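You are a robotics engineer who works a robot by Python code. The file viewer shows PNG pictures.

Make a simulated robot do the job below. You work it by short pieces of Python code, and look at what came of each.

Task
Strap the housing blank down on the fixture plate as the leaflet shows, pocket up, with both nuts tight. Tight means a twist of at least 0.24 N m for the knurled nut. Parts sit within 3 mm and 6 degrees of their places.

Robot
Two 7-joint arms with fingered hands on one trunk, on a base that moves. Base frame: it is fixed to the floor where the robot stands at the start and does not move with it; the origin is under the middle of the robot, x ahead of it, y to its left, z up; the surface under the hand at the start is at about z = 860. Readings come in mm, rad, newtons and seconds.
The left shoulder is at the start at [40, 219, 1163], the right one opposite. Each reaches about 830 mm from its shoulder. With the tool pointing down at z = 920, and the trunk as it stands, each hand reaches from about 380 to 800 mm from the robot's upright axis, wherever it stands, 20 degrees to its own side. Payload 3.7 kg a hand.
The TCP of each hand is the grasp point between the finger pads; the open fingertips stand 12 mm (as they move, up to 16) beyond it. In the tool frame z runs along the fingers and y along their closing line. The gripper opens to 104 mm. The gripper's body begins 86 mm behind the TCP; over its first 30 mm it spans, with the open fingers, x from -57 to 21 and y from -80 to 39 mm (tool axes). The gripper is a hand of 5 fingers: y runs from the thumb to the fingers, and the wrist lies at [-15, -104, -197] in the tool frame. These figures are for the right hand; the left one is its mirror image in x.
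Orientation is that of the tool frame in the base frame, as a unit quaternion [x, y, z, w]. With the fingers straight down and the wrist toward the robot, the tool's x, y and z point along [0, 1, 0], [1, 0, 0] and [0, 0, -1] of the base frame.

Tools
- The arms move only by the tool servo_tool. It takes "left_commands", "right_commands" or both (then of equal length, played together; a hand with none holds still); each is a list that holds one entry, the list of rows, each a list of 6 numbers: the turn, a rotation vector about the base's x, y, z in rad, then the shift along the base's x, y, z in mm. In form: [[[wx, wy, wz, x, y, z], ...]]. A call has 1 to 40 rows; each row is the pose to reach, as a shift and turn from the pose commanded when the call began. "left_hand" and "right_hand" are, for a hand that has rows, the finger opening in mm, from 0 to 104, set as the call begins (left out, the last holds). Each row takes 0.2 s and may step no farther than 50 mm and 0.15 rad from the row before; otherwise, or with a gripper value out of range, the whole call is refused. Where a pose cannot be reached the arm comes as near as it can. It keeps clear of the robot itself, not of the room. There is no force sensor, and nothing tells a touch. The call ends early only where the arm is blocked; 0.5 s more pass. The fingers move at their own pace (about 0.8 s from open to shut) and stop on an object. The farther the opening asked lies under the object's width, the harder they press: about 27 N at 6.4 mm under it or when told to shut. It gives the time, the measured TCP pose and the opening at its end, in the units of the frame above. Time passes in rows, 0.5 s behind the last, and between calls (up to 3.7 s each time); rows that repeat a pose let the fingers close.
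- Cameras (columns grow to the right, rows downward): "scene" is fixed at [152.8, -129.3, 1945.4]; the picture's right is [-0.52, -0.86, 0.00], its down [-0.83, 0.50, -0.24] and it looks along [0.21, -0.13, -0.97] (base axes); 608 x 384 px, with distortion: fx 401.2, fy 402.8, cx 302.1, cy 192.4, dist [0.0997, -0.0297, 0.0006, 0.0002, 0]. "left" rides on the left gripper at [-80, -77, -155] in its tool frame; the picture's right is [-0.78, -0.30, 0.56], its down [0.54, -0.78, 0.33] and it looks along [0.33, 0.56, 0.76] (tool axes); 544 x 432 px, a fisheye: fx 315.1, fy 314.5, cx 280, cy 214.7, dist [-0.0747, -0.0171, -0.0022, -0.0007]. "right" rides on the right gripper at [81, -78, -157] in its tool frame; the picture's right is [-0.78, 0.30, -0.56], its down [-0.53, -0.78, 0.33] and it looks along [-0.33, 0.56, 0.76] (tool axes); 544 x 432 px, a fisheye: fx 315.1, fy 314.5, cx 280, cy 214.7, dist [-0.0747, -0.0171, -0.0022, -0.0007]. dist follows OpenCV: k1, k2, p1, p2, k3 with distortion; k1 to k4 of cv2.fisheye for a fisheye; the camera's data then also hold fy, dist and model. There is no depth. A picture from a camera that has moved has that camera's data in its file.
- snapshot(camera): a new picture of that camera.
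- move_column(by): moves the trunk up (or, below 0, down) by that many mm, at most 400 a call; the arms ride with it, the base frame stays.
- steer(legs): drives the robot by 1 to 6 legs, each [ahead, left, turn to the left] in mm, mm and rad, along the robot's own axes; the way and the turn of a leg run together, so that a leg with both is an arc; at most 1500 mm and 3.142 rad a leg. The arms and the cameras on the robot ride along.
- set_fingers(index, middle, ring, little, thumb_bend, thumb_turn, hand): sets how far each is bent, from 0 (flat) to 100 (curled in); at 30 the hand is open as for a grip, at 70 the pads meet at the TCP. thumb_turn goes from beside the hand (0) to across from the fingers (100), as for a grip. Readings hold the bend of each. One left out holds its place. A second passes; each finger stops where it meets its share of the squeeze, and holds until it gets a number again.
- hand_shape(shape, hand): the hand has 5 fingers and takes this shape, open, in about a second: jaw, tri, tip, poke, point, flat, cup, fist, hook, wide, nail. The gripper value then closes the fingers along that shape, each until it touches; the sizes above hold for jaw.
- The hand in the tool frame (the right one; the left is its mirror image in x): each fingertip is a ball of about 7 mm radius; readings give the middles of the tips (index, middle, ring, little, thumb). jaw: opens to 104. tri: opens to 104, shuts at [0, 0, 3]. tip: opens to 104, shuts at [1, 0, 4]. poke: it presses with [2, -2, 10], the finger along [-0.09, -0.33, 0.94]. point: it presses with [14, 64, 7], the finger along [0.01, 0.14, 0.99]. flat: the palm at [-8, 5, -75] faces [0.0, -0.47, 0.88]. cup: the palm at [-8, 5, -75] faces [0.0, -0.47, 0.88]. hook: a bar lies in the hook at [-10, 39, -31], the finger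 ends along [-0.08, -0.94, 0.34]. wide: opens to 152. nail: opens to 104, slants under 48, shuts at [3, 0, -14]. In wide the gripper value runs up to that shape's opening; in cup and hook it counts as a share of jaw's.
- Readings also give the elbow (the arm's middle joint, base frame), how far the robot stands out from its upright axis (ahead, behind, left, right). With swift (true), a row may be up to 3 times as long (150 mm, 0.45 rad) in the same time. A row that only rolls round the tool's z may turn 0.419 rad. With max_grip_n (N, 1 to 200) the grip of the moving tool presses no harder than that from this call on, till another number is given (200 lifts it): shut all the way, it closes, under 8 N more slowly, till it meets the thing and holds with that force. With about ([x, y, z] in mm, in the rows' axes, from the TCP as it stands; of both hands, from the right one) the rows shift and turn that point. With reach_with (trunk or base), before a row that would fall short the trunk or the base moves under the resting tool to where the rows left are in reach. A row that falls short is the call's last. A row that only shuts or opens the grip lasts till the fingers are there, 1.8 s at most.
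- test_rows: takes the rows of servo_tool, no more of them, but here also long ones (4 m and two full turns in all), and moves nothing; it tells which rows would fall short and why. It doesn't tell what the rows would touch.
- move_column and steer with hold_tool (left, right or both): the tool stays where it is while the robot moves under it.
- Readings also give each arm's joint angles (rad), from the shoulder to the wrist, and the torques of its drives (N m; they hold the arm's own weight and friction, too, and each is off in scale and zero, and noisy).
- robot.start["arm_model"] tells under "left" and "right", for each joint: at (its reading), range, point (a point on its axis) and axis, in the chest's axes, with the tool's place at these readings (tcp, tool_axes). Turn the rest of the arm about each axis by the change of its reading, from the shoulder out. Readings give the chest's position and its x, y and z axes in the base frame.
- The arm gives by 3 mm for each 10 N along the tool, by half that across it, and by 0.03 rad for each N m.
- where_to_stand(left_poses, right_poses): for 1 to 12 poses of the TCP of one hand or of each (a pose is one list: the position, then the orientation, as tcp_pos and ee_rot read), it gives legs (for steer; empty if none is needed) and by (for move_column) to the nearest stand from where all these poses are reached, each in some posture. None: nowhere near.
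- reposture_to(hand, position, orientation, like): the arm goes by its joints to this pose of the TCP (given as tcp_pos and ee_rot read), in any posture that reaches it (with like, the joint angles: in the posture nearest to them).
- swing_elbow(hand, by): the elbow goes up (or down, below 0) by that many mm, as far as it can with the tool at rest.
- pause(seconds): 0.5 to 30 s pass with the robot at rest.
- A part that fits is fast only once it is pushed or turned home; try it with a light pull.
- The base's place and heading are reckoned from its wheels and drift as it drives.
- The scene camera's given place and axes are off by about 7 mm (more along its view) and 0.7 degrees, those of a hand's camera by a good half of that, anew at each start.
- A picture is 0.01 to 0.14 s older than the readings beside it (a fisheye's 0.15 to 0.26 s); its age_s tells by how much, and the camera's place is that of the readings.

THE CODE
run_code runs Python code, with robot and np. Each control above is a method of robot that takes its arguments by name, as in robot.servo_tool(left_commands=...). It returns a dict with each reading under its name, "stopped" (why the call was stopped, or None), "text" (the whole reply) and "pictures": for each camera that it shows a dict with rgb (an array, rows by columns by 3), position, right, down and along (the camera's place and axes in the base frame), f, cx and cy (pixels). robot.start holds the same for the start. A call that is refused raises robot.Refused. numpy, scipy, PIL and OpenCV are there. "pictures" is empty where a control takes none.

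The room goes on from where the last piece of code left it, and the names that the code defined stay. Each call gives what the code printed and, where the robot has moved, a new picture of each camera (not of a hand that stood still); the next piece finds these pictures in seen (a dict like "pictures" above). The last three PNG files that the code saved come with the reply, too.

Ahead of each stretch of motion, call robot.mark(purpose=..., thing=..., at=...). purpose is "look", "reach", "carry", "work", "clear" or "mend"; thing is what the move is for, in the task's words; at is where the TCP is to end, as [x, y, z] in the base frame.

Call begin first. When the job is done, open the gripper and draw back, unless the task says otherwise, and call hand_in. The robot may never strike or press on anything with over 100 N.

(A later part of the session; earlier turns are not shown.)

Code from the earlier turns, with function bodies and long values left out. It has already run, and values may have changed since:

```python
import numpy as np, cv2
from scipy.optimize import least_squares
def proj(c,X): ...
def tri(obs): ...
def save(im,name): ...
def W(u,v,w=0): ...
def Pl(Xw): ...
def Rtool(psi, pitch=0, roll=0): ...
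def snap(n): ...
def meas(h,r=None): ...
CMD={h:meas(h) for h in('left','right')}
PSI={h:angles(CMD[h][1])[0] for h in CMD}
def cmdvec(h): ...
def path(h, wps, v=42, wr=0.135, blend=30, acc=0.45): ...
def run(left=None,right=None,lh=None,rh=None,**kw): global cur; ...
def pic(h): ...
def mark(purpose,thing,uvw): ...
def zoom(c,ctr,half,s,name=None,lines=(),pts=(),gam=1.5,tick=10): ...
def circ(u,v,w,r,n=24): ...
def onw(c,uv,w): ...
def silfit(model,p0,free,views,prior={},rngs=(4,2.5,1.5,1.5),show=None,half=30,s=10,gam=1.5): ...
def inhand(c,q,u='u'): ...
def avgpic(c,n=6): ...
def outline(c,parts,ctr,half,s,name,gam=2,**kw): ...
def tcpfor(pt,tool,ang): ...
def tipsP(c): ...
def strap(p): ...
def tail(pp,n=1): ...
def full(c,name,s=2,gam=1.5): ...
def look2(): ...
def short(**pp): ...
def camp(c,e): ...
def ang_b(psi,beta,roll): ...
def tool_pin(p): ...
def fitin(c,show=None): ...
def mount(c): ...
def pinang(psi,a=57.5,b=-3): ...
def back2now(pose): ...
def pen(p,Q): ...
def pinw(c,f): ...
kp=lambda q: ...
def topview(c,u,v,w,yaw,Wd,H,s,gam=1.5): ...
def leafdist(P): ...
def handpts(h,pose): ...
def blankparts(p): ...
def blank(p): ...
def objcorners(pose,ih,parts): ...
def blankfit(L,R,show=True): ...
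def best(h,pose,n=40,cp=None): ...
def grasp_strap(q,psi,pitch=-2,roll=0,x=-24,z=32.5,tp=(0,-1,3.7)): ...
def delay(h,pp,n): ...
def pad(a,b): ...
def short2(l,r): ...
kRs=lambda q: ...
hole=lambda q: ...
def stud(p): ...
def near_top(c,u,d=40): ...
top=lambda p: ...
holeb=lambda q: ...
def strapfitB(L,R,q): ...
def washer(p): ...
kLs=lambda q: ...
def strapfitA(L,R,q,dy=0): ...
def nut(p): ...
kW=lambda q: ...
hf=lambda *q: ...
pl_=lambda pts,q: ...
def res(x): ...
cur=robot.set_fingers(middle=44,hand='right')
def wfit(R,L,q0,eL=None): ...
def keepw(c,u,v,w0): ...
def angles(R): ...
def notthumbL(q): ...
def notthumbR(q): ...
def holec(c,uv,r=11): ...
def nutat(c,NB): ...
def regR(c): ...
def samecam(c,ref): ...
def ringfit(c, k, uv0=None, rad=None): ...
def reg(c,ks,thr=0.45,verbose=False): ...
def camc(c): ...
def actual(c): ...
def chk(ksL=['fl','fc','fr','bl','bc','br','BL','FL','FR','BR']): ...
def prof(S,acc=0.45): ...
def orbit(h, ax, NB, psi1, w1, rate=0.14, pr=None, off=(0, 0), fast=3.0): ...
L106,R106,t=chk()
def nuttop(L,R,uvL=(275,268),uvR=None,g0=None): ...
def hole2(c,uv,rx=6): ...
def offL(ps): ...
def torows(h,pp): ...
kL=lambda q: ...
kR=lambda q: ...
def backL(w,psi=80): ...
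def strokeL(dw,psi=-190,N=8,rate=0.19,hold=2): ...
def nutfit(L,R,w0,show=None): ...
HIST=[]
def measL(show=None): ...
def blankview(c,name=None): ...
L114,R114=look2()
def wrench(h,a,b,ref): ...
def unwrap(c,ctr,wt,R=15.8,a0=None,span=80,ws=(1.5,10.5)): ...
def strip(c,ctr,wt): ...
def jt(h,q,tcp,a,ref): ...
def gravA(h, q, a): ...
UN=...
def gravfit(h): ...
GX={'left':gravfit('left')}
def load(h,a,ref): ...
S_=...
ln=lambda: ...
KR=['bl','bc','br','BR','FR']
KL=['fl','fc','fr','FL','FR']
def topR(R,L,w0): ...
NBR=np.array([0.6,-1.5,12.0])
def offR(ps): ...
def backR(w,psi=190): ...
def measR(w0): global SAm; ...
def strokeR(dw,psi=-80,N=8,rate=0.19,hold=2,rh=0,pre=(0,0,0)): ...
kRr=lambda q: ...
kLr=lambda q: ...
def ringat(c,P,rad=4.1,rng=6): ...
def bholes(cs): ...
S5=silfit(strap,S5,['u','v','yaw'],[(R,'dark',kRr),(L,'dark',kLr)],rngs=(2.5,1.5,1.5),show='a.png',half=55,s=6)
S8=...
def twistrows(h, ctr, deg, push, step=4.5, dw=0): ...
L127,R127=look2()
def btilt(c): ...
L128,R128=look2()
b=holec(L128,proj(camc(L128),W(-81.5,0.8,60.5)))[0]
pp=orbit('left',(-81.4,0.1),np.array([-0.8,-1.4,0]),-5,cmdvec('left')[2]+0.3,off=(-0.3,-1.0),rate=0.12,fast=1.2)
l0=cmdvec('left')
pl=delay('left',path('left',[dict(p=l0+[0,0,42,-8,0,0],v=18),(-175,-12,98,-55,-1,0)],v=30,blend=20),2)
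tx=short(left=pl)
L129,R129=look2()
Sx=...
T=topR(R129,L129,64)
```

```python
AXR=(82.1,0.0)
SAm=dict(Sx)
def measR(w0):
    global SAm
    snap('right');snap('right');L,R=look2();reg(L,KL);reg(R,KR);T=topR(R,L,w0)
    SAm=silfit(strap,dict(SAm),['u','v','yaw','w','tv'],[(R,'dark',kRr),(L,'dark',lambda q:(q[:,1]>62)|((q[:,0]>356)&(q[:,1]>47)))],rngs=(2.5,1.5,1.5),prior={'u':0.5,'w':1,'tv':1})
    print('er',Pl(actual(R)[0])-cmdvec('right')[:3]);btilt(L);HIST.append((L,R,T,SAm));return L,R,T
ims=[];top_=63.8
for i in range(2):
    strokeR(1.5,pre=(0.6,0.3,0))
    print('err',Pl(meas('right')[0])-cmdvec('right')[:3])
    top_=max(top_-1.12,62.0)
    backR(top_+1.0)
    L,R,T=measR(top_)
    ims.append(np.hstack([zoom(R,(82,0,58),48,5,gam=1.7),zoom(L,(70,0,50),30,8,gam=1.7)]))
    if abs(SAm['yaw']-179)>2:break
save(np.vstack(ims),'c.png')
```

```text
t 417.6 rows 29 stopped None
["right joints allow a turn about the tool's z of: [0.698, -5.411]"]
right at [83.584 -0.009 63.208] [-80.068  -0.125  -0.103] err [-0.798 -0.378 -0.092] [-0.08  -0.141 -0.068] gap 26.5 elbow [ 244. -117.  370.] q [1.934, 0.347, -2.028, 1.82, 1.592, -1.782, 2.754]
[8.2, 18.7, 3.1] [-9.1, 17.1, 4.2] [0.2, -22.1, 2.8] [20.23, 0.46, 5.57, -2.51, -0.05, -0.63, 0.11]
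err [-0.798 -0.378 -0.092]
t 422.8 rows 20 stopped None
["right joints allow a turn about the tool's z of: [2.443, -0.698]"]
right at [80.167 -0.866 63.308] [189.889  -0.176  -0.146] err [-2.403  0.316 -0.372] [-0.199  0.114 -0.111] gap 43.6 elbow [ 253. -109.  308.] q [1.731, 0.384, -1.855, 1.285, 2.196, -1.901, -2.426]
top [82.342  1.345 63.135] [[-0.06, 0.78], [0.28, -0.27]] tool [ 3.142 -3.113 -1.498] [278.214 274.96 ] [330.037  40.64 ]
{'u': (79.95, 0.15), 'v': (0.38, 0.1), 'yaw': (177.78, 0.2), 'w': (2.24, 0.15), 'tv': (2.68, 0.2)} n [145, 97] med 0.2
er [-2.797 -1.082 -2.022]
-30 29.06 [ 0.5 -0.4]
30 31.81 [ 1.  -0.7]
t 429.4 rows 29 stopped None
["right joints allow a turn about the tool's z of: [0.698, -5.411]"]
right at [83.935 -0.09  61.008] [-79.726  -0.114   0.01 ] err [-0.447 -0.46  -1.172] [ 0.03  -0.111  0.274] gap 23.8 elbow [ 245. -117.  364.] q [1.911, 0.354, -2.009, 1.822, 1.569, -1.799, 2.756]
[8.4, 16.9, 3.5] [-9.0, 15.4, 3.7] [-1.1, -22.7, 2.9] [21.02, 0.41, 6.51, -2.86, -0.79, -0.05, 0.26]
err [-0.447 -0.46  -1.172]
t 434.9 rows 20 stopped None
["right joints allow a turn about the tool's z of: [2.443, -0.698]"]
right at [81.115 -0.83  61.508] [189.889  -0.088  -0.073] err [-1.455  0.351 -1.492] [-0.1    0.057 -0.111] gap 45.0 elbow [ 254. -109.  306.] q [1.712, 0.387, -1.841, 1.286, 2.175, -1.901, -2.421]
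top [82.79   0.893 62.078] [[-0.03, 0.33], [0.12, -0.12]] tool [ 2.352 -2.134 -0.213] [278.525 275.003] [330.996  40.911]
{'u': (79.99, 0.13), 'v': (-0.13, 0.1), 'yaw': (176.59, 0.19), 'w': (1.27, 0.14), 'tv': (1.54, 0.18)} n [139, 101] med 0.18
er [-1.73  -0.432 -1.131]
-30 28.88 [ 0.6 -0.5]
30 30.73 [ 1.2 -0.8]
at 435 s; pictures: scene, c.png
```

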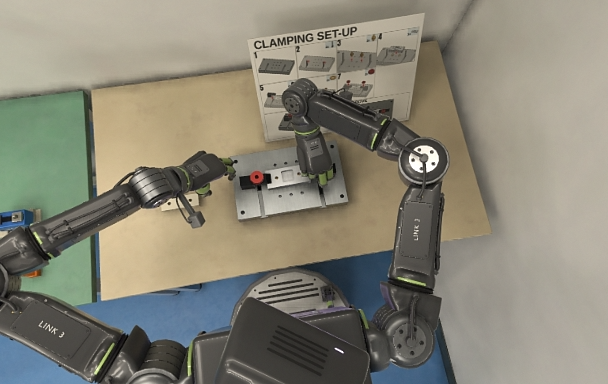

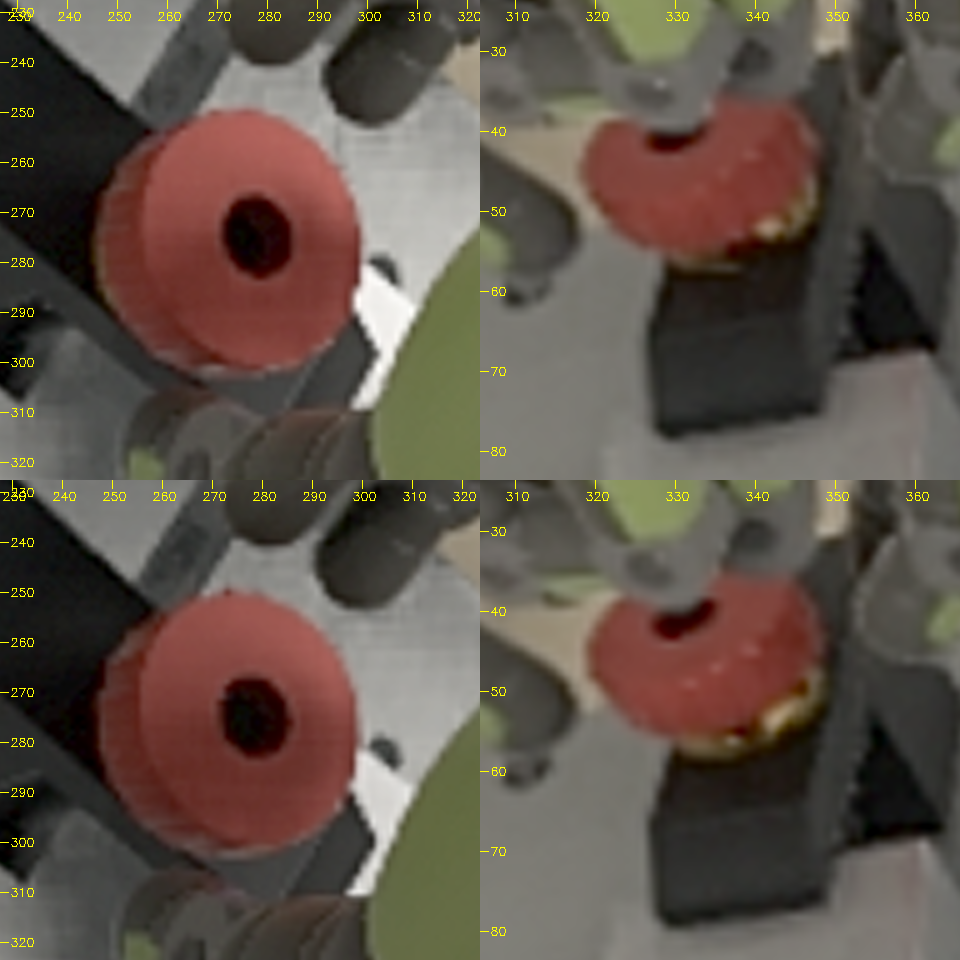

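```python
AXR=(82.0,-0.5)
strokeR(1.9,pre=(0.6,0.0,0))
print('err',Pl(meas('right')[0])-cmdvec('right')[:3])
snap('right');R130=pic('right');avgpic(R130,4);L130=pic('left');avgpic(L130,4);reg(R130,['fc','fr','bl','bc','br','BR']);reg(L130,KL)
bholes([R130,L130])
Sy=silfit(strap,dict(SAm),['u','v','yaw','w','tv'],[(R130,'dark',lambda q:(q[:,0]<258)),(L130,'dark',lambda q:(q[:,1]>66)|((q[:,0]>356)&(q[:,1]>47)))],rngs=(3,1.5,1.5),prior={'u':0.5,'w':1,'tv':1},show='a.png',half=60,s=5)
zoom(R130,(82,0,58),60,6,'b.png',gam=1.7)
```

```text
t 441.8 rows 29 stopped None
["right joints allow a turn about the tool's z of: [0.698, -5.411]"]
right at [84.122 -0.02  59.208] [-79.954  -0.093   0.239] err [-0.159  0.11  -1.892] [ 0.251 -0.05   0.046] gap 25.6 elbow [ 248. -119.  363.] q [1.918, 0.354, -2.016, 1.826, 1.574, -1.792, 2.759]
[9.0, 15.9, 4.4] [-7.9, 14.7, 3.8] [-0.8, -24.6, 2.4] [20.09, -0.22, 6.59, -3.27, -0.6, -0.03, 0.27]
err [-0.159  0.11  -1.892]
-30 [-31.225  -0.881  29.95 ] [[-0.1, 0.0], [0.1, -0.1]]
30 [28.711  0.205 30.37 ] [[-0.0, 0.0], [0.0, -0.0]]
tilt 0.4007686278195885
{'u': (81.0, 0.17), 'v': (0.39, 0.08), 'yaw': (176.29, 0.13), 'w': (0.19, 0.18), 'tv': (0.81, 0.21)} n [149, 97] med 0.3
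b.png x0,y0,s 217 216 6
at 442 s; pictures: scene, right, a.png, b.png
```

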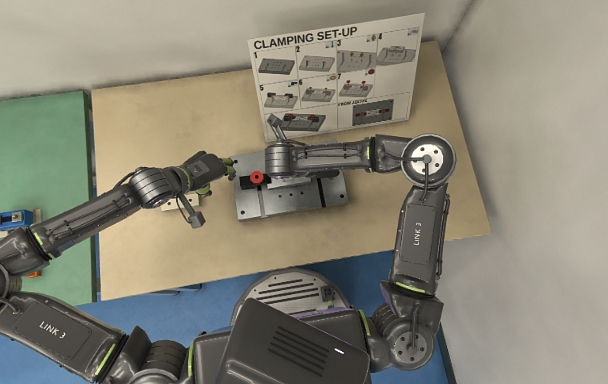

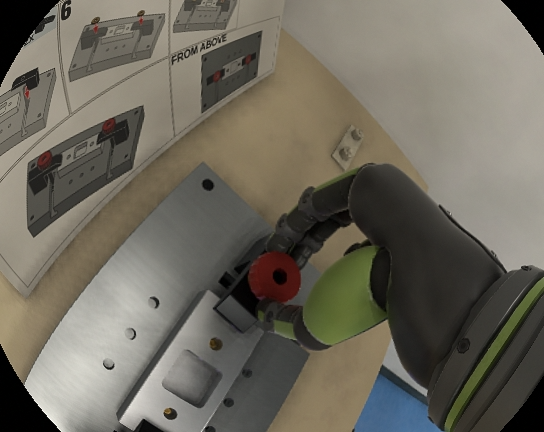

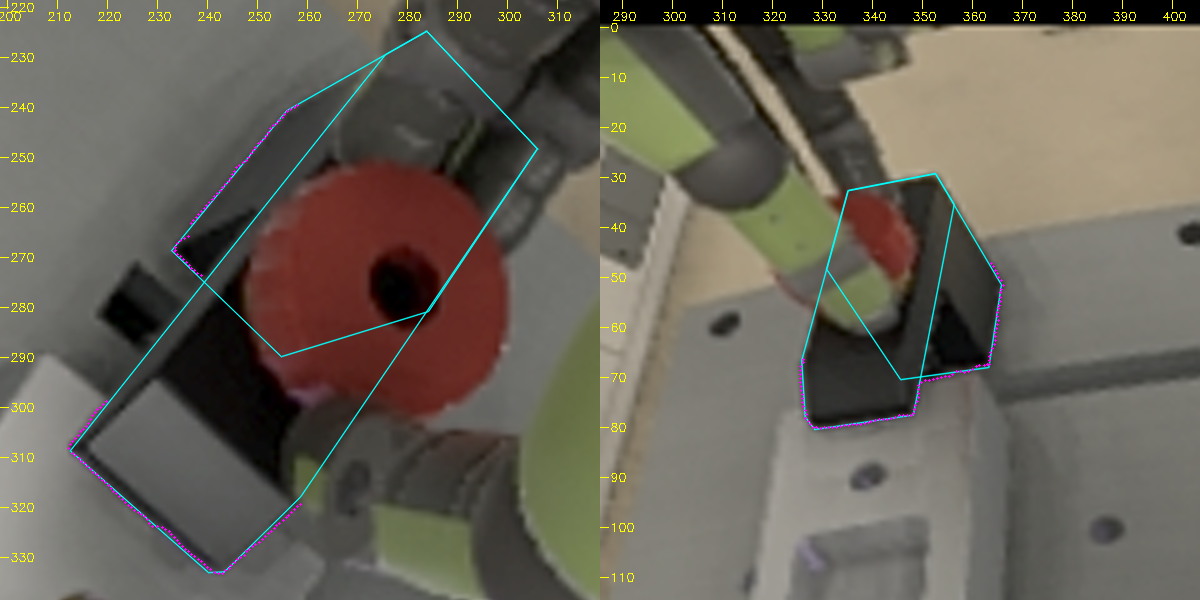

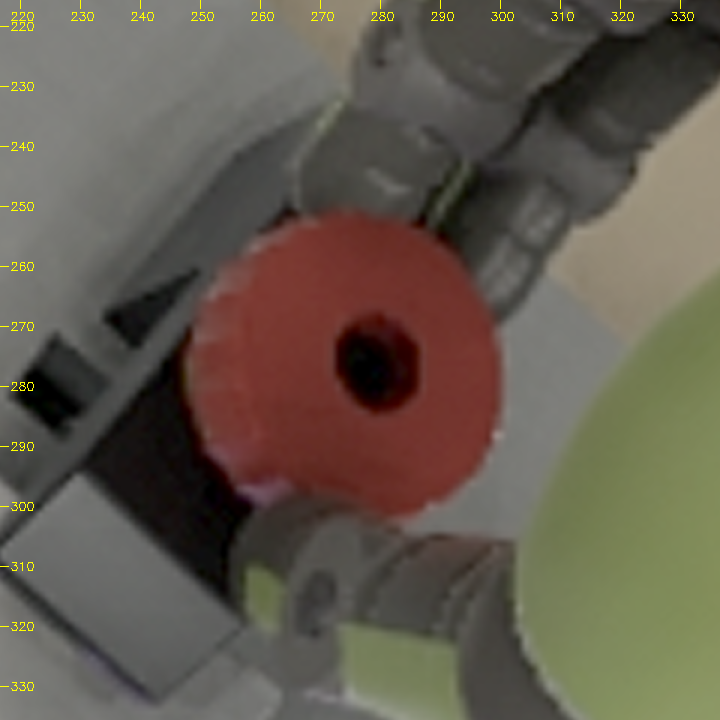

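```python
p1=orbit('right',AXR,NBR,-20,62.0,off=offR,rate=0.25)
hg=tcpfor((110.5,-1.5,35.0),(0,-1.0,4.0),(-3.7,0,0));hg[:2]+=[1.5,0.4];print(hg)
pp=delay('right',path('right',[p1[-1],np.r_[100,-0.5,58,-5,0,0],dict(p=hg,v=9)],v=12,wr=0.145,blend=8),1)
print(np.round(pp[:,:4],1));tx=short(right=pp);assert tx.startswith('every'),tx
mark('mend','strap',hg)
run(right=tail(pp),rh=46)
L131,R131=look2();reg(L131,KL);reg(R131,['fl','fc','fr','FL','FR','BL'],verbose=True)
print(Pl(actual(R131)[0]),angles(actual(R131)[1]),np.round(tipsP(R131),1)[[0,1,4]])
full(R131,'a.png');zoom(L131,(90,0,40),35,10,'b.png',gam=1.8)
```

```text
[112.065  -0.102  39.     -3.7     0.      0.   ]
[[ 84.3  -0.1  61.1 -80. ]
 [ 84.3  -0.1  61.1 -78.3]
 [ 84.3   0.   61.2 -73. ]
 [ 84.3   0.2  61.3 -65.2]
 [ 84.3   0.4  61.4 -57.2]
 [ 84.2   0.6  61.6 -49.1]
 [ 84.3   0.8  61.7 -41.1]
 [ 84.8   0.9  61.6 -33.1]
 [ 86.    0.9  61.4 -25.1]
 [ 88.6   0.7  60.9 -17.1]
 [ 95.9  -0.   58.8  -9.1]
 [103.4  -0.4  52.5  -4.7]
 [108.   -0.2  45.4  -4.1]
 [111.1  -0.1  40.6  -3.8]
 [112.1  -0.1  39.   -3.7]]
t 446.4 rows 16 stopped None
["right joints allow a turn about the tool's z of: [1.745, -0.698]"]
right at [110.012  -0.971  38.708] [-3.895  0.069  0.317] err [-2.052 -0.869 -0.292] [-0.048  0.321 -0.194] gap 46.7 elbow [ 376. -194.  348.] q [1.997, 0.822, -2.182, 2.241, 0.918, -1.14, 1.679]
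right [ 0.003 -0.019 -0.015] [ 0.335 -0.116 -1.387] {'fl': [-0.0, -0.0], 'fc': [0.0, -0.1], 'fr': [0.1, 0.1], 'FR': [-0.1, 0.0], 'BL': [-0.1, 0.0]}
[110.53   -0.523  38.109] [-3.925  0.069  0.357] [[103.9  30.3  34.1]
 [120.4  28.9  34.3]
 [108.8 -31.3  35.1]]
b.png x0,y0,s 306 15 10
at 446 s; pictures: scene, right, a.png, b.png
```

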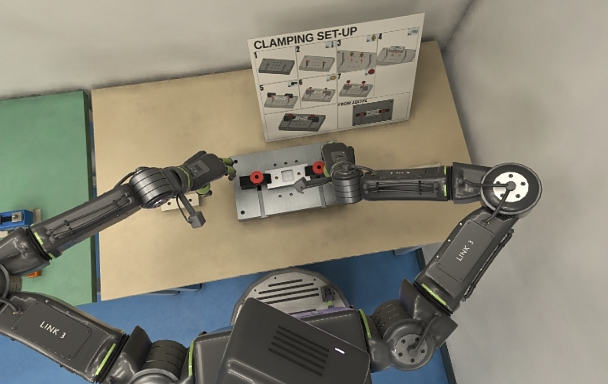

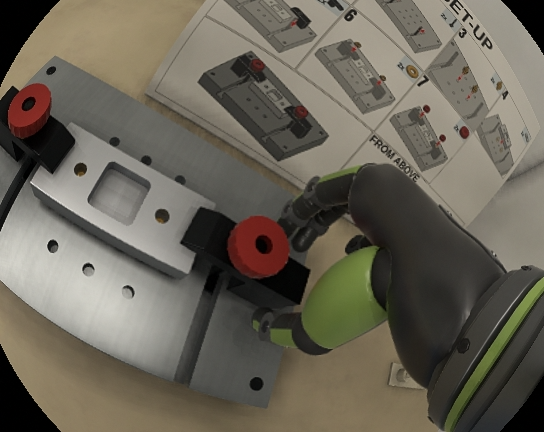

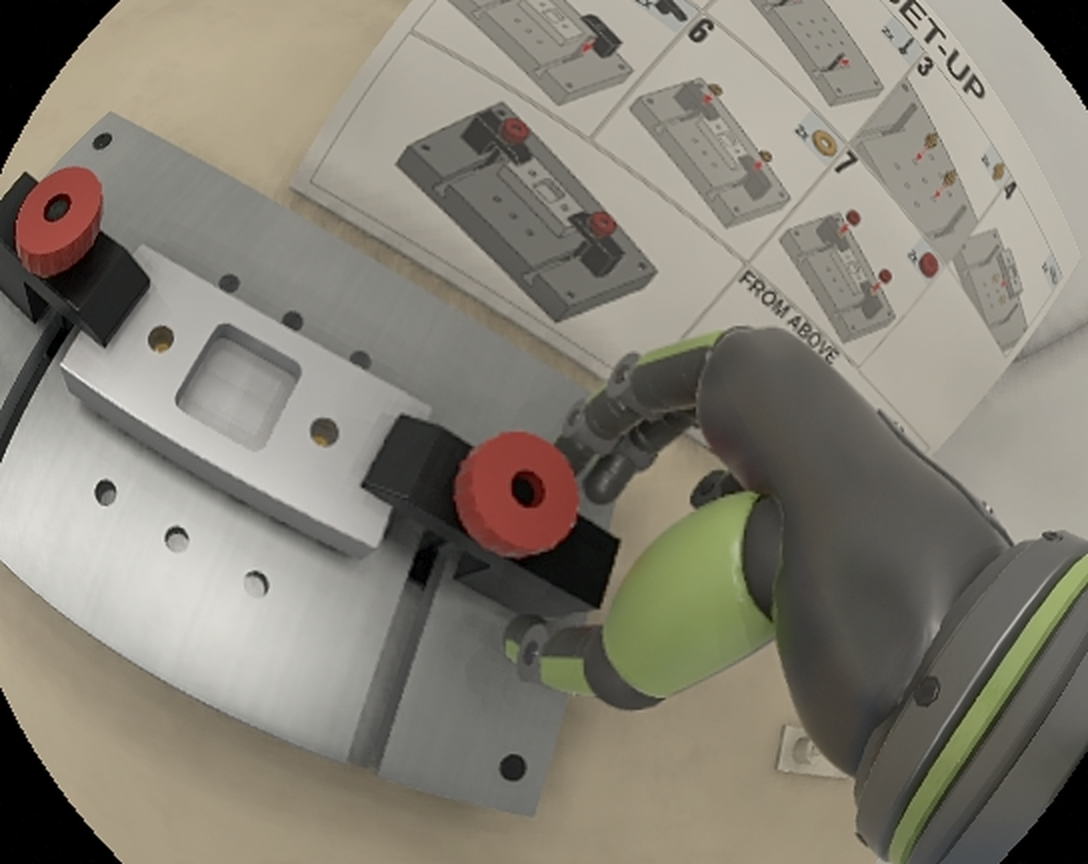

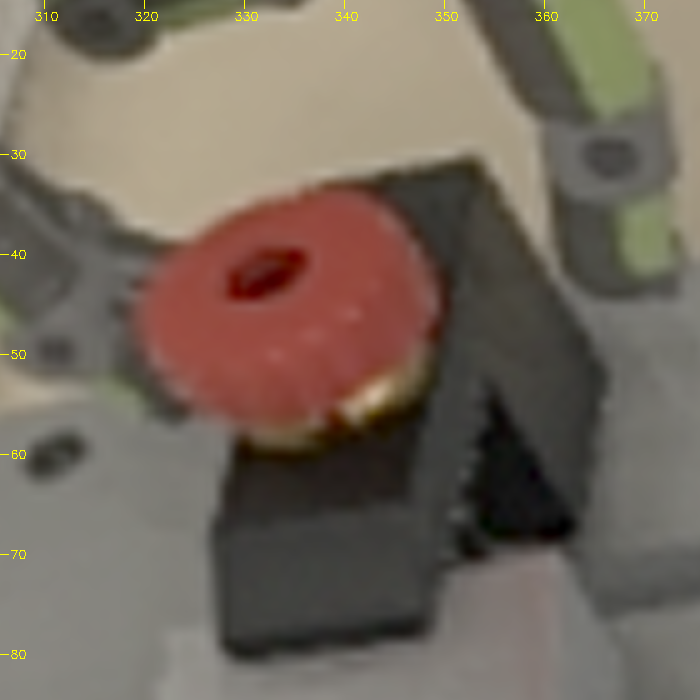

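```python
avgpic(R131,4);avgpic(L131,4)
def reg2(c,ks,verbose=False):
    return reg(c,ks,verbose=verbose)
bholes([R131,L131])
kR0=lambda q:((q[:,0]<226)&(q[:,1]<258))|((q[:,0]>293)&(q[:,1]>258))|((q[:,1]>286)&(q[:,0]>225)&(q[:,0]<258))
kL0=lambda q:(q[:,1]>62)|((q[:,0]>346))
Sz=silfit(strap,dict(Sy),['u','v','yaw','w','tv'],[(R131,'dark',kR0),(L131,'dark',kL0)],rngs=(3,1.5,1.5),prior={'w':1,'tv':1},show='a.png',half=75,s=4)
T=tri([(camc(R131),holec(R131,(263.5,244.5),r=13)[0]),(camc(L131),np.array([332.2,42.2]))]);print(Pl(T[0]),T[1])
T=tri([(camc(R131),np.array([28.8,103.5])),(camc(L131),holec(L131,proj(camc(L131),W(-81.3,0.3,60.5)),r=9)[0])]);print(Pl(T[0]),T[1])
```

```text
-30 [-31.252  -0.86   29.822] [[0.0, -0.1], [0.1, 0.0]]
30 [28.734  0.405 30.145] [[0.0, -0.1], [0.1, -0.0]]
tilt 0.30863435011852
{'u': (80.69, 0.12), 'v': (0.04, 0.07), 'yaw': (176.08, 0.1), 'w': (0.46, 0.14), 'tv': (0.82, 0.16)} n [304, 152] med 0.11
[82.192  0.049 60.548] [array([-0.084,  0.233]), array([-0.117, -0.001])]
[-80.783   0.694  60.199] [array([-0.051,  0.111]), array([-0.081, -0.008])]
at 446 s; pictures: a.png
```

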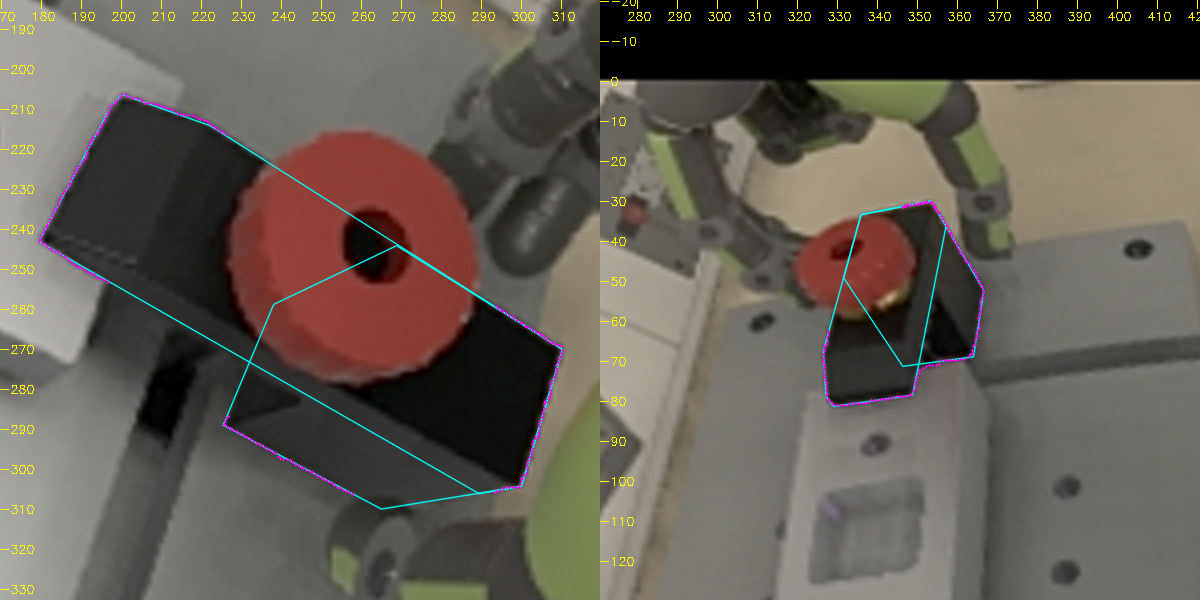

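```python
def rigid(h,ctr,deg,sh,n=4):
    c0=cmdvec(h);out=[]
    for x in (np.arange(1,n+1)/n):
        x=x*x*(3-2*x);a=np.radians(deg*x);Rr=np.array([[np.cos(a),-np.sin(a)],[np.sin(a),np.cos(a)]])
        out.append(np.r_[np.array(ctr)+Rr@(c0[:2]-np.array(ctr))+np.array(sh)*x,c0[2],c0[3]+deg*x,c0[4:]])
    return np.array(out)
pp=delay('right',rigid('right',(82.2,0.4),4.8,(0.9,0.0)),3);print(np.round(pp[2:,:4],1))
mark('mend','strap',pp[-1])
run(right=tail(pp),rh=0,max_grip_n=10)
L132,R132=look2();reg(L132,KL);reg(R132,['fl','fc','fr','FL','FR','BL'])
print(Pl(actual(R132)[0]),angles(actual(R132)[1]),np.round(tipsP(R132),1)[[0,1,4]])
kR1=lambda q:((q[:,0]<226)&(q[:,1]<262))|((q[:,0]>300)&(q[:,1]>268))|((q[:,1]>286)&(q[:,0]>225)&(q[:,0]<248))
q=dict(Sz);q['yaw']=179.5
Sw=silfit(strap,q,['u','v','yaw'],[(R132,'dark',kR1),(L132,'dark',lambda q:(q[:,1]>62)|((q[:,0]>356)&(q[:,1]>50)))],rngs=(4,2.5,1.5,1.5),show='a.png',half=75,s=4)
bholes([R132,L132])
```

```text
[[112.1  -0.1  39.   -3.7]
 [112.2   0.3  39.   -3. ]
 [112.5   1.1  39.   -1.3]
 [112.8   2.   39.    0.3]
 [112.9   2.4  39.    1.1]]
t 449.2 rows 8 stopped None
["right joints allow a turn about the tool's z of: [2.094, -0.698]"]
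right at [110.385   1.733  38.408] [ 0.904 -0.066  0.094] err [-2.517 -0.666 -0.592] [ 0.064  0.095 -0.196] gap 18.9 elbow [ 385. -204.  337.] q [1.962, 0.871, -2.145, 2.234, 0.906, -1.096, 1.56]
[110.295   1.814  38.218] [ 0.881 -0.232  0.205] [[101.4  17.9  34.1]
 [119.1  17.4  33.9]
 [109.5 -19.2  35.3]]
{'u': (80.93, 0.04), 'v': (0.28, 0.05), 'yaw': (176.78, 0.09)} n [249, 96] med 0.2
-30 [-31.32   -0.932  30.039] [[0.0, -0.0], [0.0, 0.0]]
30 [28.494  0.173 30.681] [[0.0, -0.1], [0.0, 0.0]]
tilt 0.6129759812107861
at 449 s; pictures: scene, right, a.png
```

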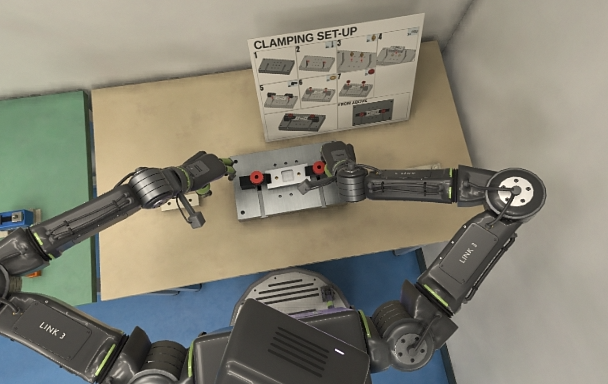

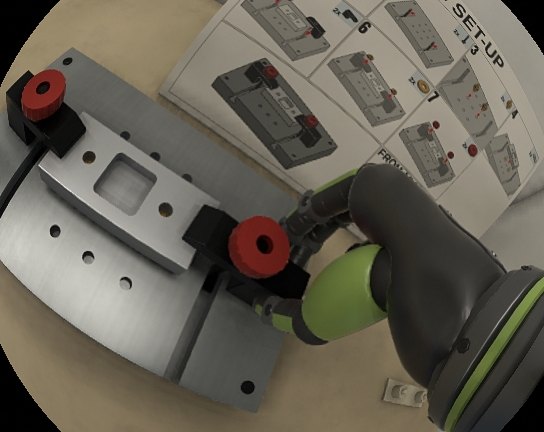

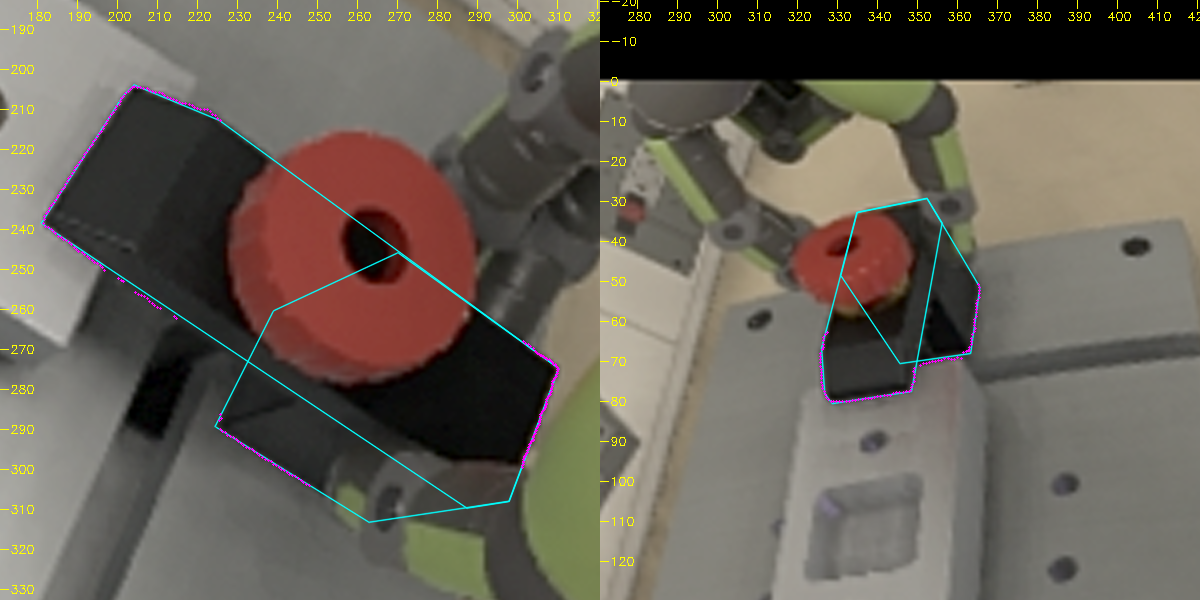

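```python
pp=rigid('right',(82.5,1.0),4.2,(0.7,0.0));print(np.round(pp[:,:4],1))
mark('mend','strap',pp[-1])
run(right=tail(pp))
L133,R133=look2();reg(L133,KL);reg(R133,['fl','fc','fr','FL','FR','BL'])
print(Pl(actual(R133)[0]),angles(actual(R133)[1]),np.round(tipsP(R133),1)[[0,1,4]])
q=dict(Sw);q['yaw']=179
Sw=silfit(strap,q,['u','v','yaw'],[(R133,'dark',kR1),(L133,'dark',lambda q:(q[:,1]>62)|((q[:,0]>356)&(q[:,1]>50)))],rngs=(4,2.5,1.5,1.5),show='a.png',half=75,s=4)
bholes([R133,L133])
```

```text
[[113.    2.7  39.    1.8]
 [113.2   3.5  39.    3.2]
 [113.3   4.3  39.    4.6]
 [113.4   4.6  39.    5.3]]
t 450.2 rows 5 stopped None
["right joints allow a turn about the tool's z of: [1.92, -0.698]"]
right at [109.376   4.131  38.308] [5.073 0.204 0.299] err [-4.041 -0.49  -0.692] [-0.231  0.28  -0.226] gap 18.9 elbow [ 389. -208.  337.] q [1.967, 0.894, -2.152, 2.218, 0.922, -1.033, 1.461]
[110.989   3.909  37.98 ] [4.638 0.021 0.408] [[101.1  18.8  34.3]
 [118.7  18.3  33.4]
 [111.6 -17.1  35.2]]
{'u': (81.55, 0.04), 'v': (0.75, 0.05), 'yaw': (179.35, 0.09)} n [249, 95] med 0.2
-30 [-31.341  -0.816  29.839] [[0.1, -0.1], [0.1, 0.0]]
30 [28.591  0.221 30.132] [[0.1, -0.1], [0.1, 0.0]]
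tilt 0.27918295131238563
at 450 s; pictures: scene, right, a.png
```

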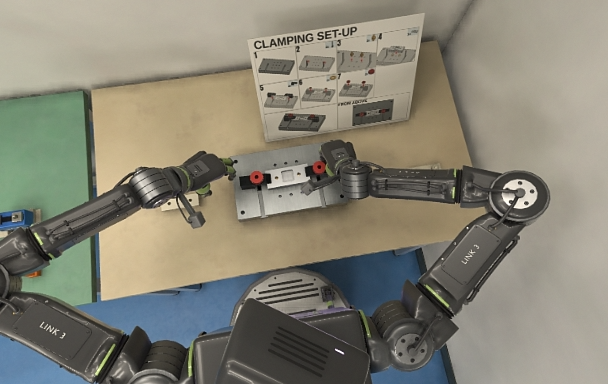

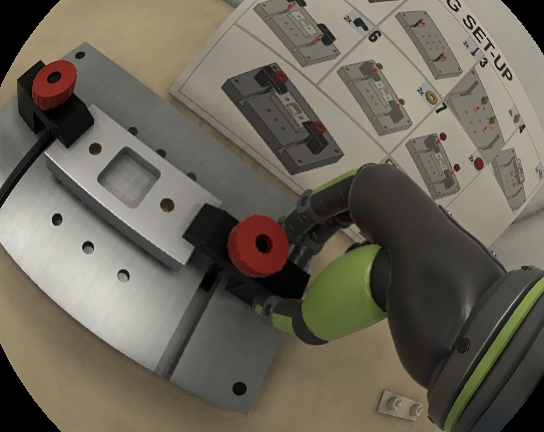

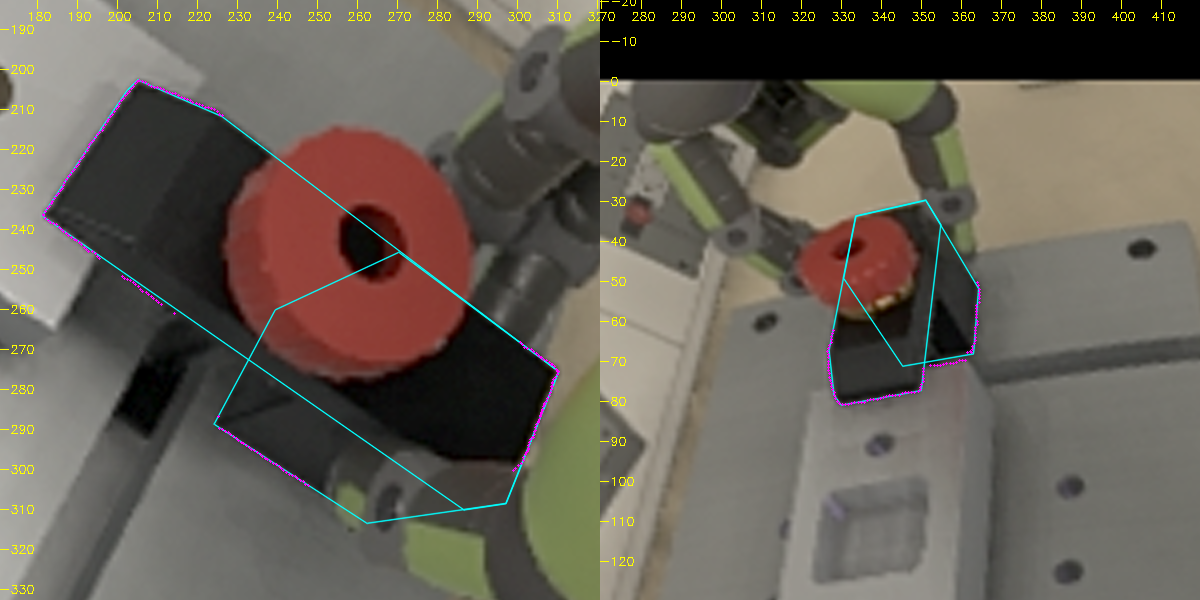

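```python
AXR=(82.1,-0.1)
a0=tcpfor((AXR[0],AXR[1],0),NBR,(25,0,0));a0[2]=61.8;a0[:2]+=offR(25)
pa=path('right',[np.r_[100,1.5,58,8,0,0],a0],v=13,wr=0.145,blend=8,acc=0.5)
keep=CMD['right'];kp=PSI['right'];CMD['right']=(W(*a0[:3]),Rtool(*a0[3:]));PSI['right']=25
pb=orbit('right',AXR,NBR,190,61.8,off=lambda ps:offR(ps)+[0.5,0.3],rate=0.28);CMD['right']=keep;PSI['right']=kp
pp=delay('right',np.vstack([pa[:-1],pb]),1);print(np.round(pp[:,:4],1));tx=short(right=pp);assert tx.startswith('every'),tx
mark('reach','knurled nut',pp[-1])
run(right=pp,rh=46)
UN['right'].append((cur['right_joint angles'],cur['right_joint torques']))
SAm=dict(Sw);L,R,T=measR(60.5)
save(np.hstack([zoom(R,(82,0,58),48,5,gam=1.7),zoom(L,(70,0,50),30,8,gam=1.7)]),'c.png')
```

```text
[[113.4   4.6  39.    5.3]
 [111.8   4.2  41.3   5.6]
 [106.9   3.1  48.2   6.6]
 [ 98.9   1.8  57.1  10. ]
 [ 90.5   1.8  60.2  17.7]
 [ 85.2   1.9  61.4  23.2]
 [ 83.4   2.   61.8  28.3]
 [ 83.2   1.9  61.8  38.4]
 [ 83.    1.9  61.8  53.5]
 [ 82.8   1.7  61.8  68.9]
 [ 82.5   1.3  61.8  84.3]
 [ 82.3   0.9  61.8  99.8]
 [ 82.2   0.5  61.8 115.2]
 [ 82.2   0.1  61.8 130.7]
 [ 82.3  -0.3  61.8 146.1]
 [ 82.5  -0.6  61.8 161.5]
 [ 82.8  -0.9  61.8 176.6]
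 [ 83.   -1.   61.8 186.7]
 [ 83.1  -1.   61.8 190. ]]
t 455.4 rows 19 stopped None
["right joints allow a turn about the tool's z of: [2.269, -0.698]"]
right at [80.892 -0.807 61.308] [190.05   -0.161   0.015] err [-2.177  0.175 -0.492] [-0.156 -0.043  0.05 ] gap 45.2 elbow [ 257. -106.  303.] q [1.698, 0.384, -1.824, 1.281, 2.159, -1.911, -2.417]
top [82.263  0.31  61.175] [[-0.01, 0.1], [0.04, -0.04]] tool [ 2.137 -1.193 -0.027] [279.056 274.135] [332.123  41.933]
{'u': (82.14, 0.11), 'v': (1.18, 0.09), 'yaw': (179.09, 0.19), 'w': (-0.05, 0.16), 'tv': (0.25, 0.18)} n [151, 91] med 0.17
er [-2.707 -0.25  -0.652]
-30 28.56 [ 0.7 -0.6]
30 29.5 [ 1.3 -0.9]
at 455 s; pictures: scene, right, c.png
```

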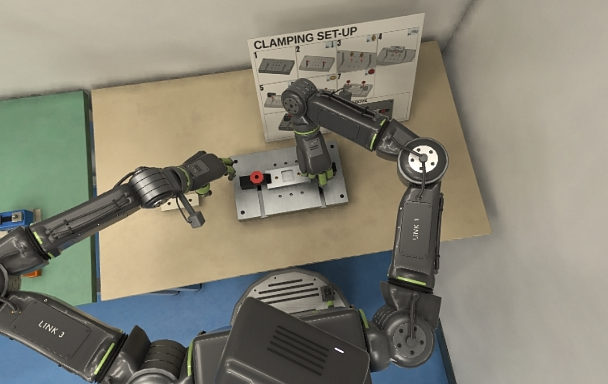

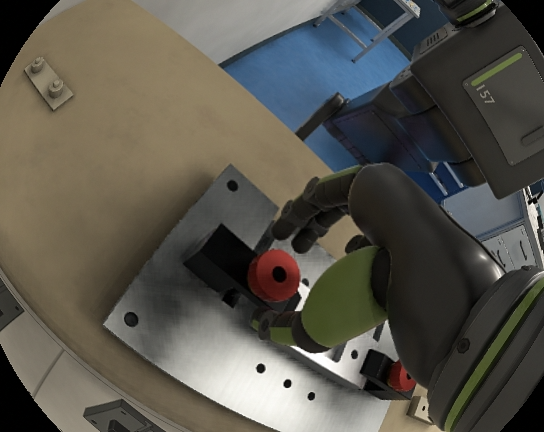

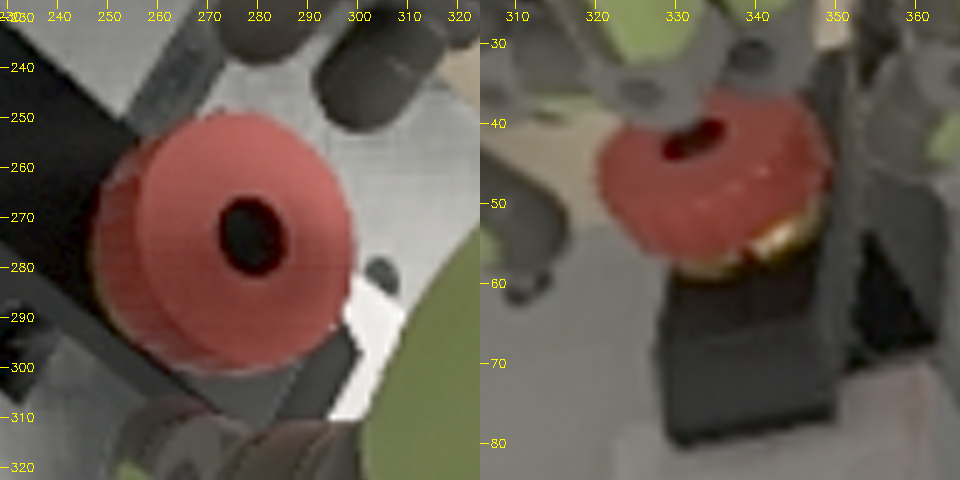

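```python
AXR=(82.0,-0.5)
strokeR(0.4,psi=-10,N=7,pre=(1.0,0.0,0),hold=3,rate=0.17)
GX['right']=gravfit('right');load('right',dict(cur),(82,0,56))
snap('right');L134,R134=look2();avgpic(R134,4);reg(L134,KL);reg(R134,['fl','fc','fr','FL','FR','BL'])
print(Pl(actual(R134)[0])-cmdvec('right')[:3],angles(actual(R134)[1]))
bholes([R134,L134])
b=holec(R134,proj(camc(R134),W(82,0,60.5)))[0];T=onw(R134,b,60.5);print(T,inhand(R134,dict(u=T[0],v=T[1],w=T[2]))[0])
Sw=silfit(strap,dict(SAm),['u','v','yaw'],[(R134,'dark',lambda q:(q[:,0]<246)|((q[:,0]>306)&(q[:,1]>280))),(L134,'dark',lambda q:(q[:,1]>64)|((q[:,0]>356)&(q[:,1]>50)))],rngs=(3,1.5,1.5),show='a.png',half=75,s=4)
save(np.hstack([zoom(R134,b,30,10,gam=2),zoom(L134,(82,0,58),25,12,gam=2)]),'b.png')
```

```text
t 461.5 rows 26 stopped None
["right joints allow a turn about the tool's z of: [1.571, -4.189]"]
right at [80.421  3.289 62.408] [-9.809 -0.526  0.227] err [-3.634  1.884  1.008] [0.557 0.133 0.19 ] gap 24.6 elbow [ 350. -171.  353.] q [1.946, 0.724, -2.026, 2.222, 0.995, -1.318, 1.785]
[9.1, 14.6, 4.3] [-9.1, 19.9, 4.5] [-0.9, -23.8, 2.6] [17.02, 0.46, 5.2, -1.8, 0.0, -0.9, -0.05]
[ 3.798  1.129  1.323 -0.256 -0.731  0.45   0.44   0.575 -0.977 -0.481  0.077  0.058  0.075] 
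res [[ 0.507  0.145 -0.07   0.075  0.117  0.012  0.017]
 [ 0.154  0.242  0.412  0.194 -0.078 -0.111 -0.039]
 [-0.779 -0.18  -0.05   0.03  -0.102  0.042 -0.011]
 [ 0.059 -0.212  0.175 -0.137 -0.042  0.031  0.014]
 [ 0.028 -0.036 -0.427 -0.142  0.102  0.024  0.018]]
d [-0.015  1.91  -0.847 -0.241  0.56  -0.779 -0.095]
F [ 4.4 -2.1  1.5] T [-0.22  0.21 -0.04] sd [1.08 1.   1.11 0.2  0.21 0.15] res [-0.05 -0.57 -0.09  0.25 -0.05 -0.04  0.04]
[-3.706  1.074 -0.537] [-8.598 -0.605  0.293]
-30 [-31.324  -0.898  29.618] [[0.0, -0.3], [0.2, -0.0]]
30 [28.527  0.003 29.944] [[0.0, -0.0], [0.0, -0.0]]
tilt 0.31195520352346084
[82.042  0.235 60.5  ] [-2.01  -1.97   0.332]
{'u': (81.73, 0.07), 'v': (0.89, 0.07), 'yaw': (178.93, 0.14)} n [108, 84] med 0.2
at 462 s; pictures: scene, right, a.png, b.png
```

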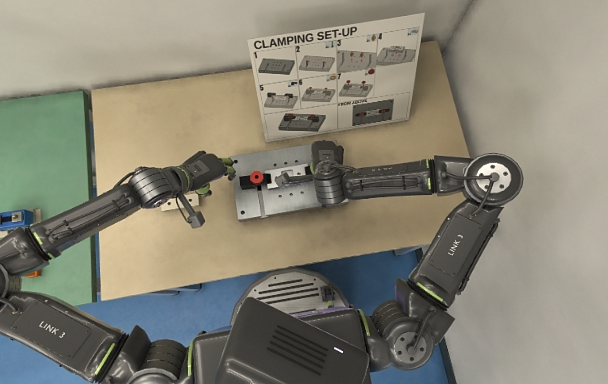

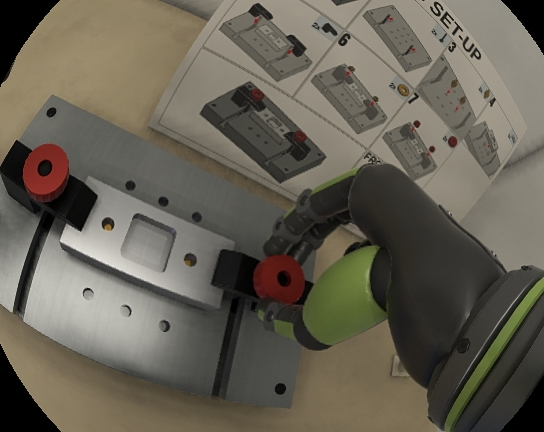

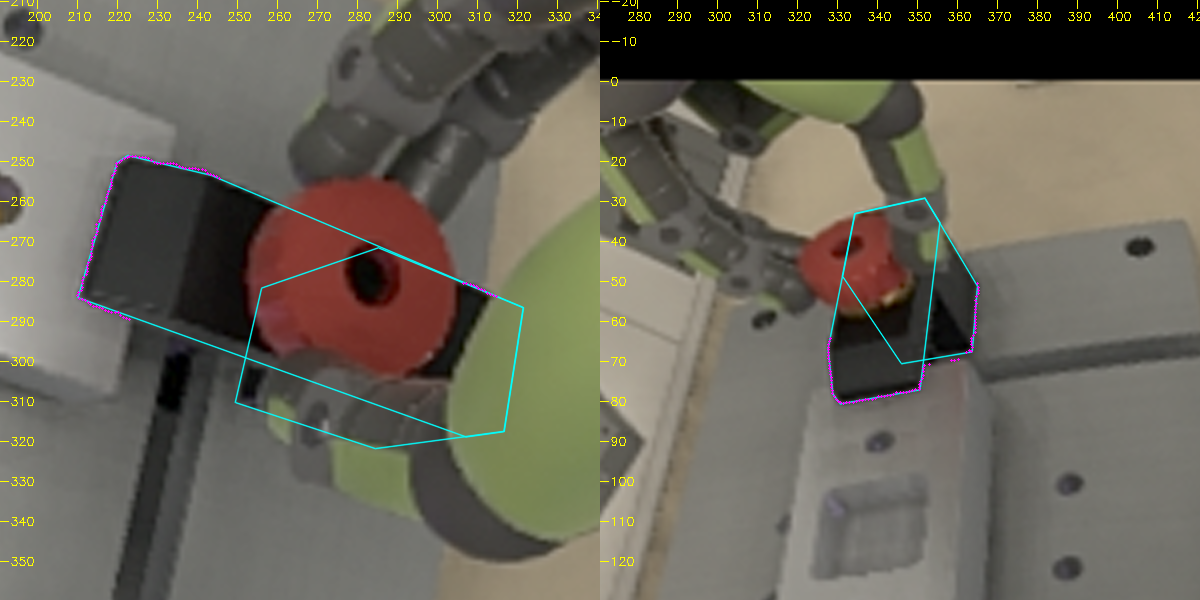

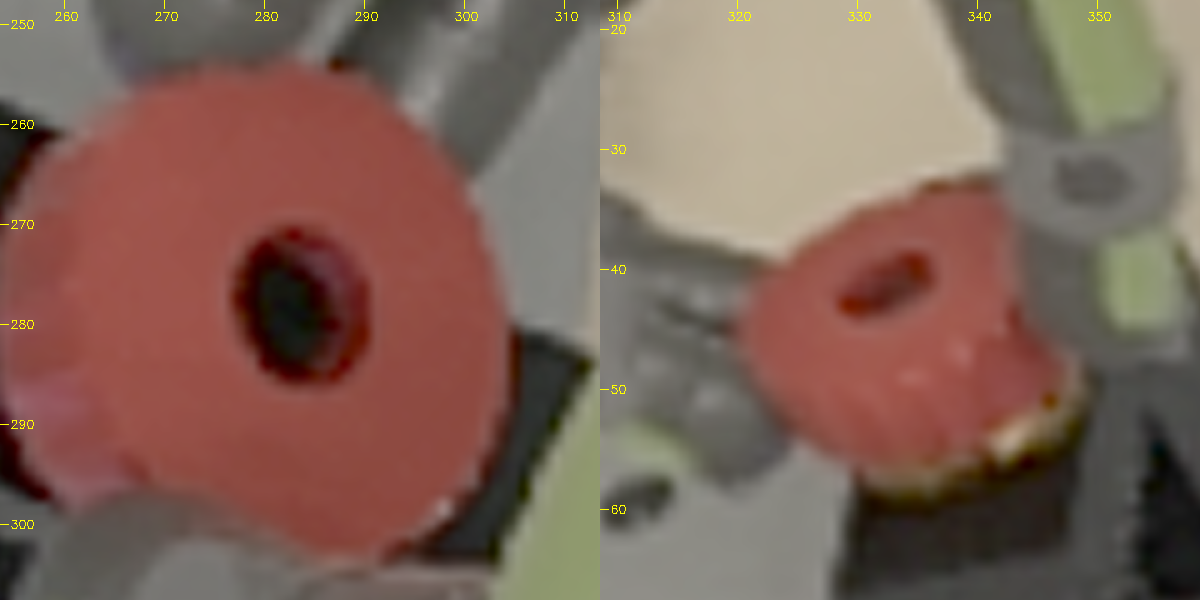

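```python
c0=cmdvec('right');pp=twistrows('right',(82.0+1.7,0.2+0.4),40,2.0,step=6.5);pp[:,1]-=np.linspace(0.3,1.0,len(pp));print(np.round(pp[:,:4],1))
tx=short(right=pp);assert tx.startswith('every'),tx
mark('work','knurled nut',pp[-1])
run(right=pp,rh=21,max_grip_n=15)
ldr=dict(cur);print(cur['right_joint torques'],np.array(cur['right_fingertips'])[[0,1,4]].tolist());load('right',ldr,(82,0,56))
def lookR():
    snap('right');L,R=look2();avgpic(R,6);reg(L,KL);reg(R,['fl','fc','fr','FR','BL','BR','bl','bc','br'])
    print('er',Pl(actual(R)[0])-cmdvec('right')[:3],angles(actual(R)[1]))
    b=holec(R,proj(camc(R),W(82,0,60.5)))[0];T=onw(R,b,60.5);print(T,inhand(R,dict(u=T[0],v=T[1],w=T[2]))[0])
    return L,R,b,T
L135,R135,b,T=lookR();bholes([R135,L135])
zoom(R135,b,50,6,'b.png',gam=2)
im=np.vstack([strip(R134,(82.0,0.2),60.5),strip(R135,T[:2],60.5)])
save(cv2.resize(np.roll(im,360,1),None,fx=2,fy=3,interpolation=cv2.INTER_CUBIC),'a.png')
```

```text
[[ 84.1   1.1  61.4 -11.3]
 [ 84.4   0.9  61.4 -15.1]
 [ 84.7   0.7  61.4 -20.9]
 [ 85.    0.3  61.4 -27. ]
 [ 85.3  -0.1  61.4 -33. ]
 [ 85.5  -0.5  61.4 -39.1]
 [ 85.7  -1.   61.4 -44.9]
 [ 85.8  -1.4  61.4 -48.7]
 [ 85.8  -1.5  61.4 -50. ]]
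t 463.8 rows 9 stopped None
["right joints allow a turn about the tool's z of: [0.873, -4.887]"]
right at [82.598  3.467 62.108] [-49.944  -0.681   0.581] err [-3.177  5.01   0.708] [ 0.882 -0.148  0.053] gap 22.8 elbow [ 290. -132.  351.] q [1.897, 0.494, -1.963, 2.051, 1.258, -1.703, 2.389]
[17.96, 0.7, 5.01, -1.04, 1.07, -1.28, -0.16] [[10.7, 14.8, 4.3], [-8.9, 17.4, 3.4], [-0.4, -22.7, 2.6]]
d [-0.907  0.752 -0.948  0.704  1.436 -0.838 -0.216]
F [ 2.6 -5.4  1.4] T [-0.28  0.01 -0.25] sd [1.02 0.94 0.98 0.19 0.21 0.15] res [ 0.04 -0.   -0.11  0.4  -0.04 -0.01  0.05]
er [-3.35   3.985 -0.441] [-49.768  -0.656   0.573]
[82.083  0.29  60.5  ] [-1.426 -1.655  0.425]
-30 [-31.201  -0.914  29.668] [[-0.1, -0.0], [0.0, -0.0]]
30 [28.744  0.133 29.798] [[-0.1, -0.0], [0.0, -0.0]]
tilt 0.12380489834138336
b.png x0,y0,s 233 228 6
at 464 s; pictures: scene, right, b.png, a.png
```

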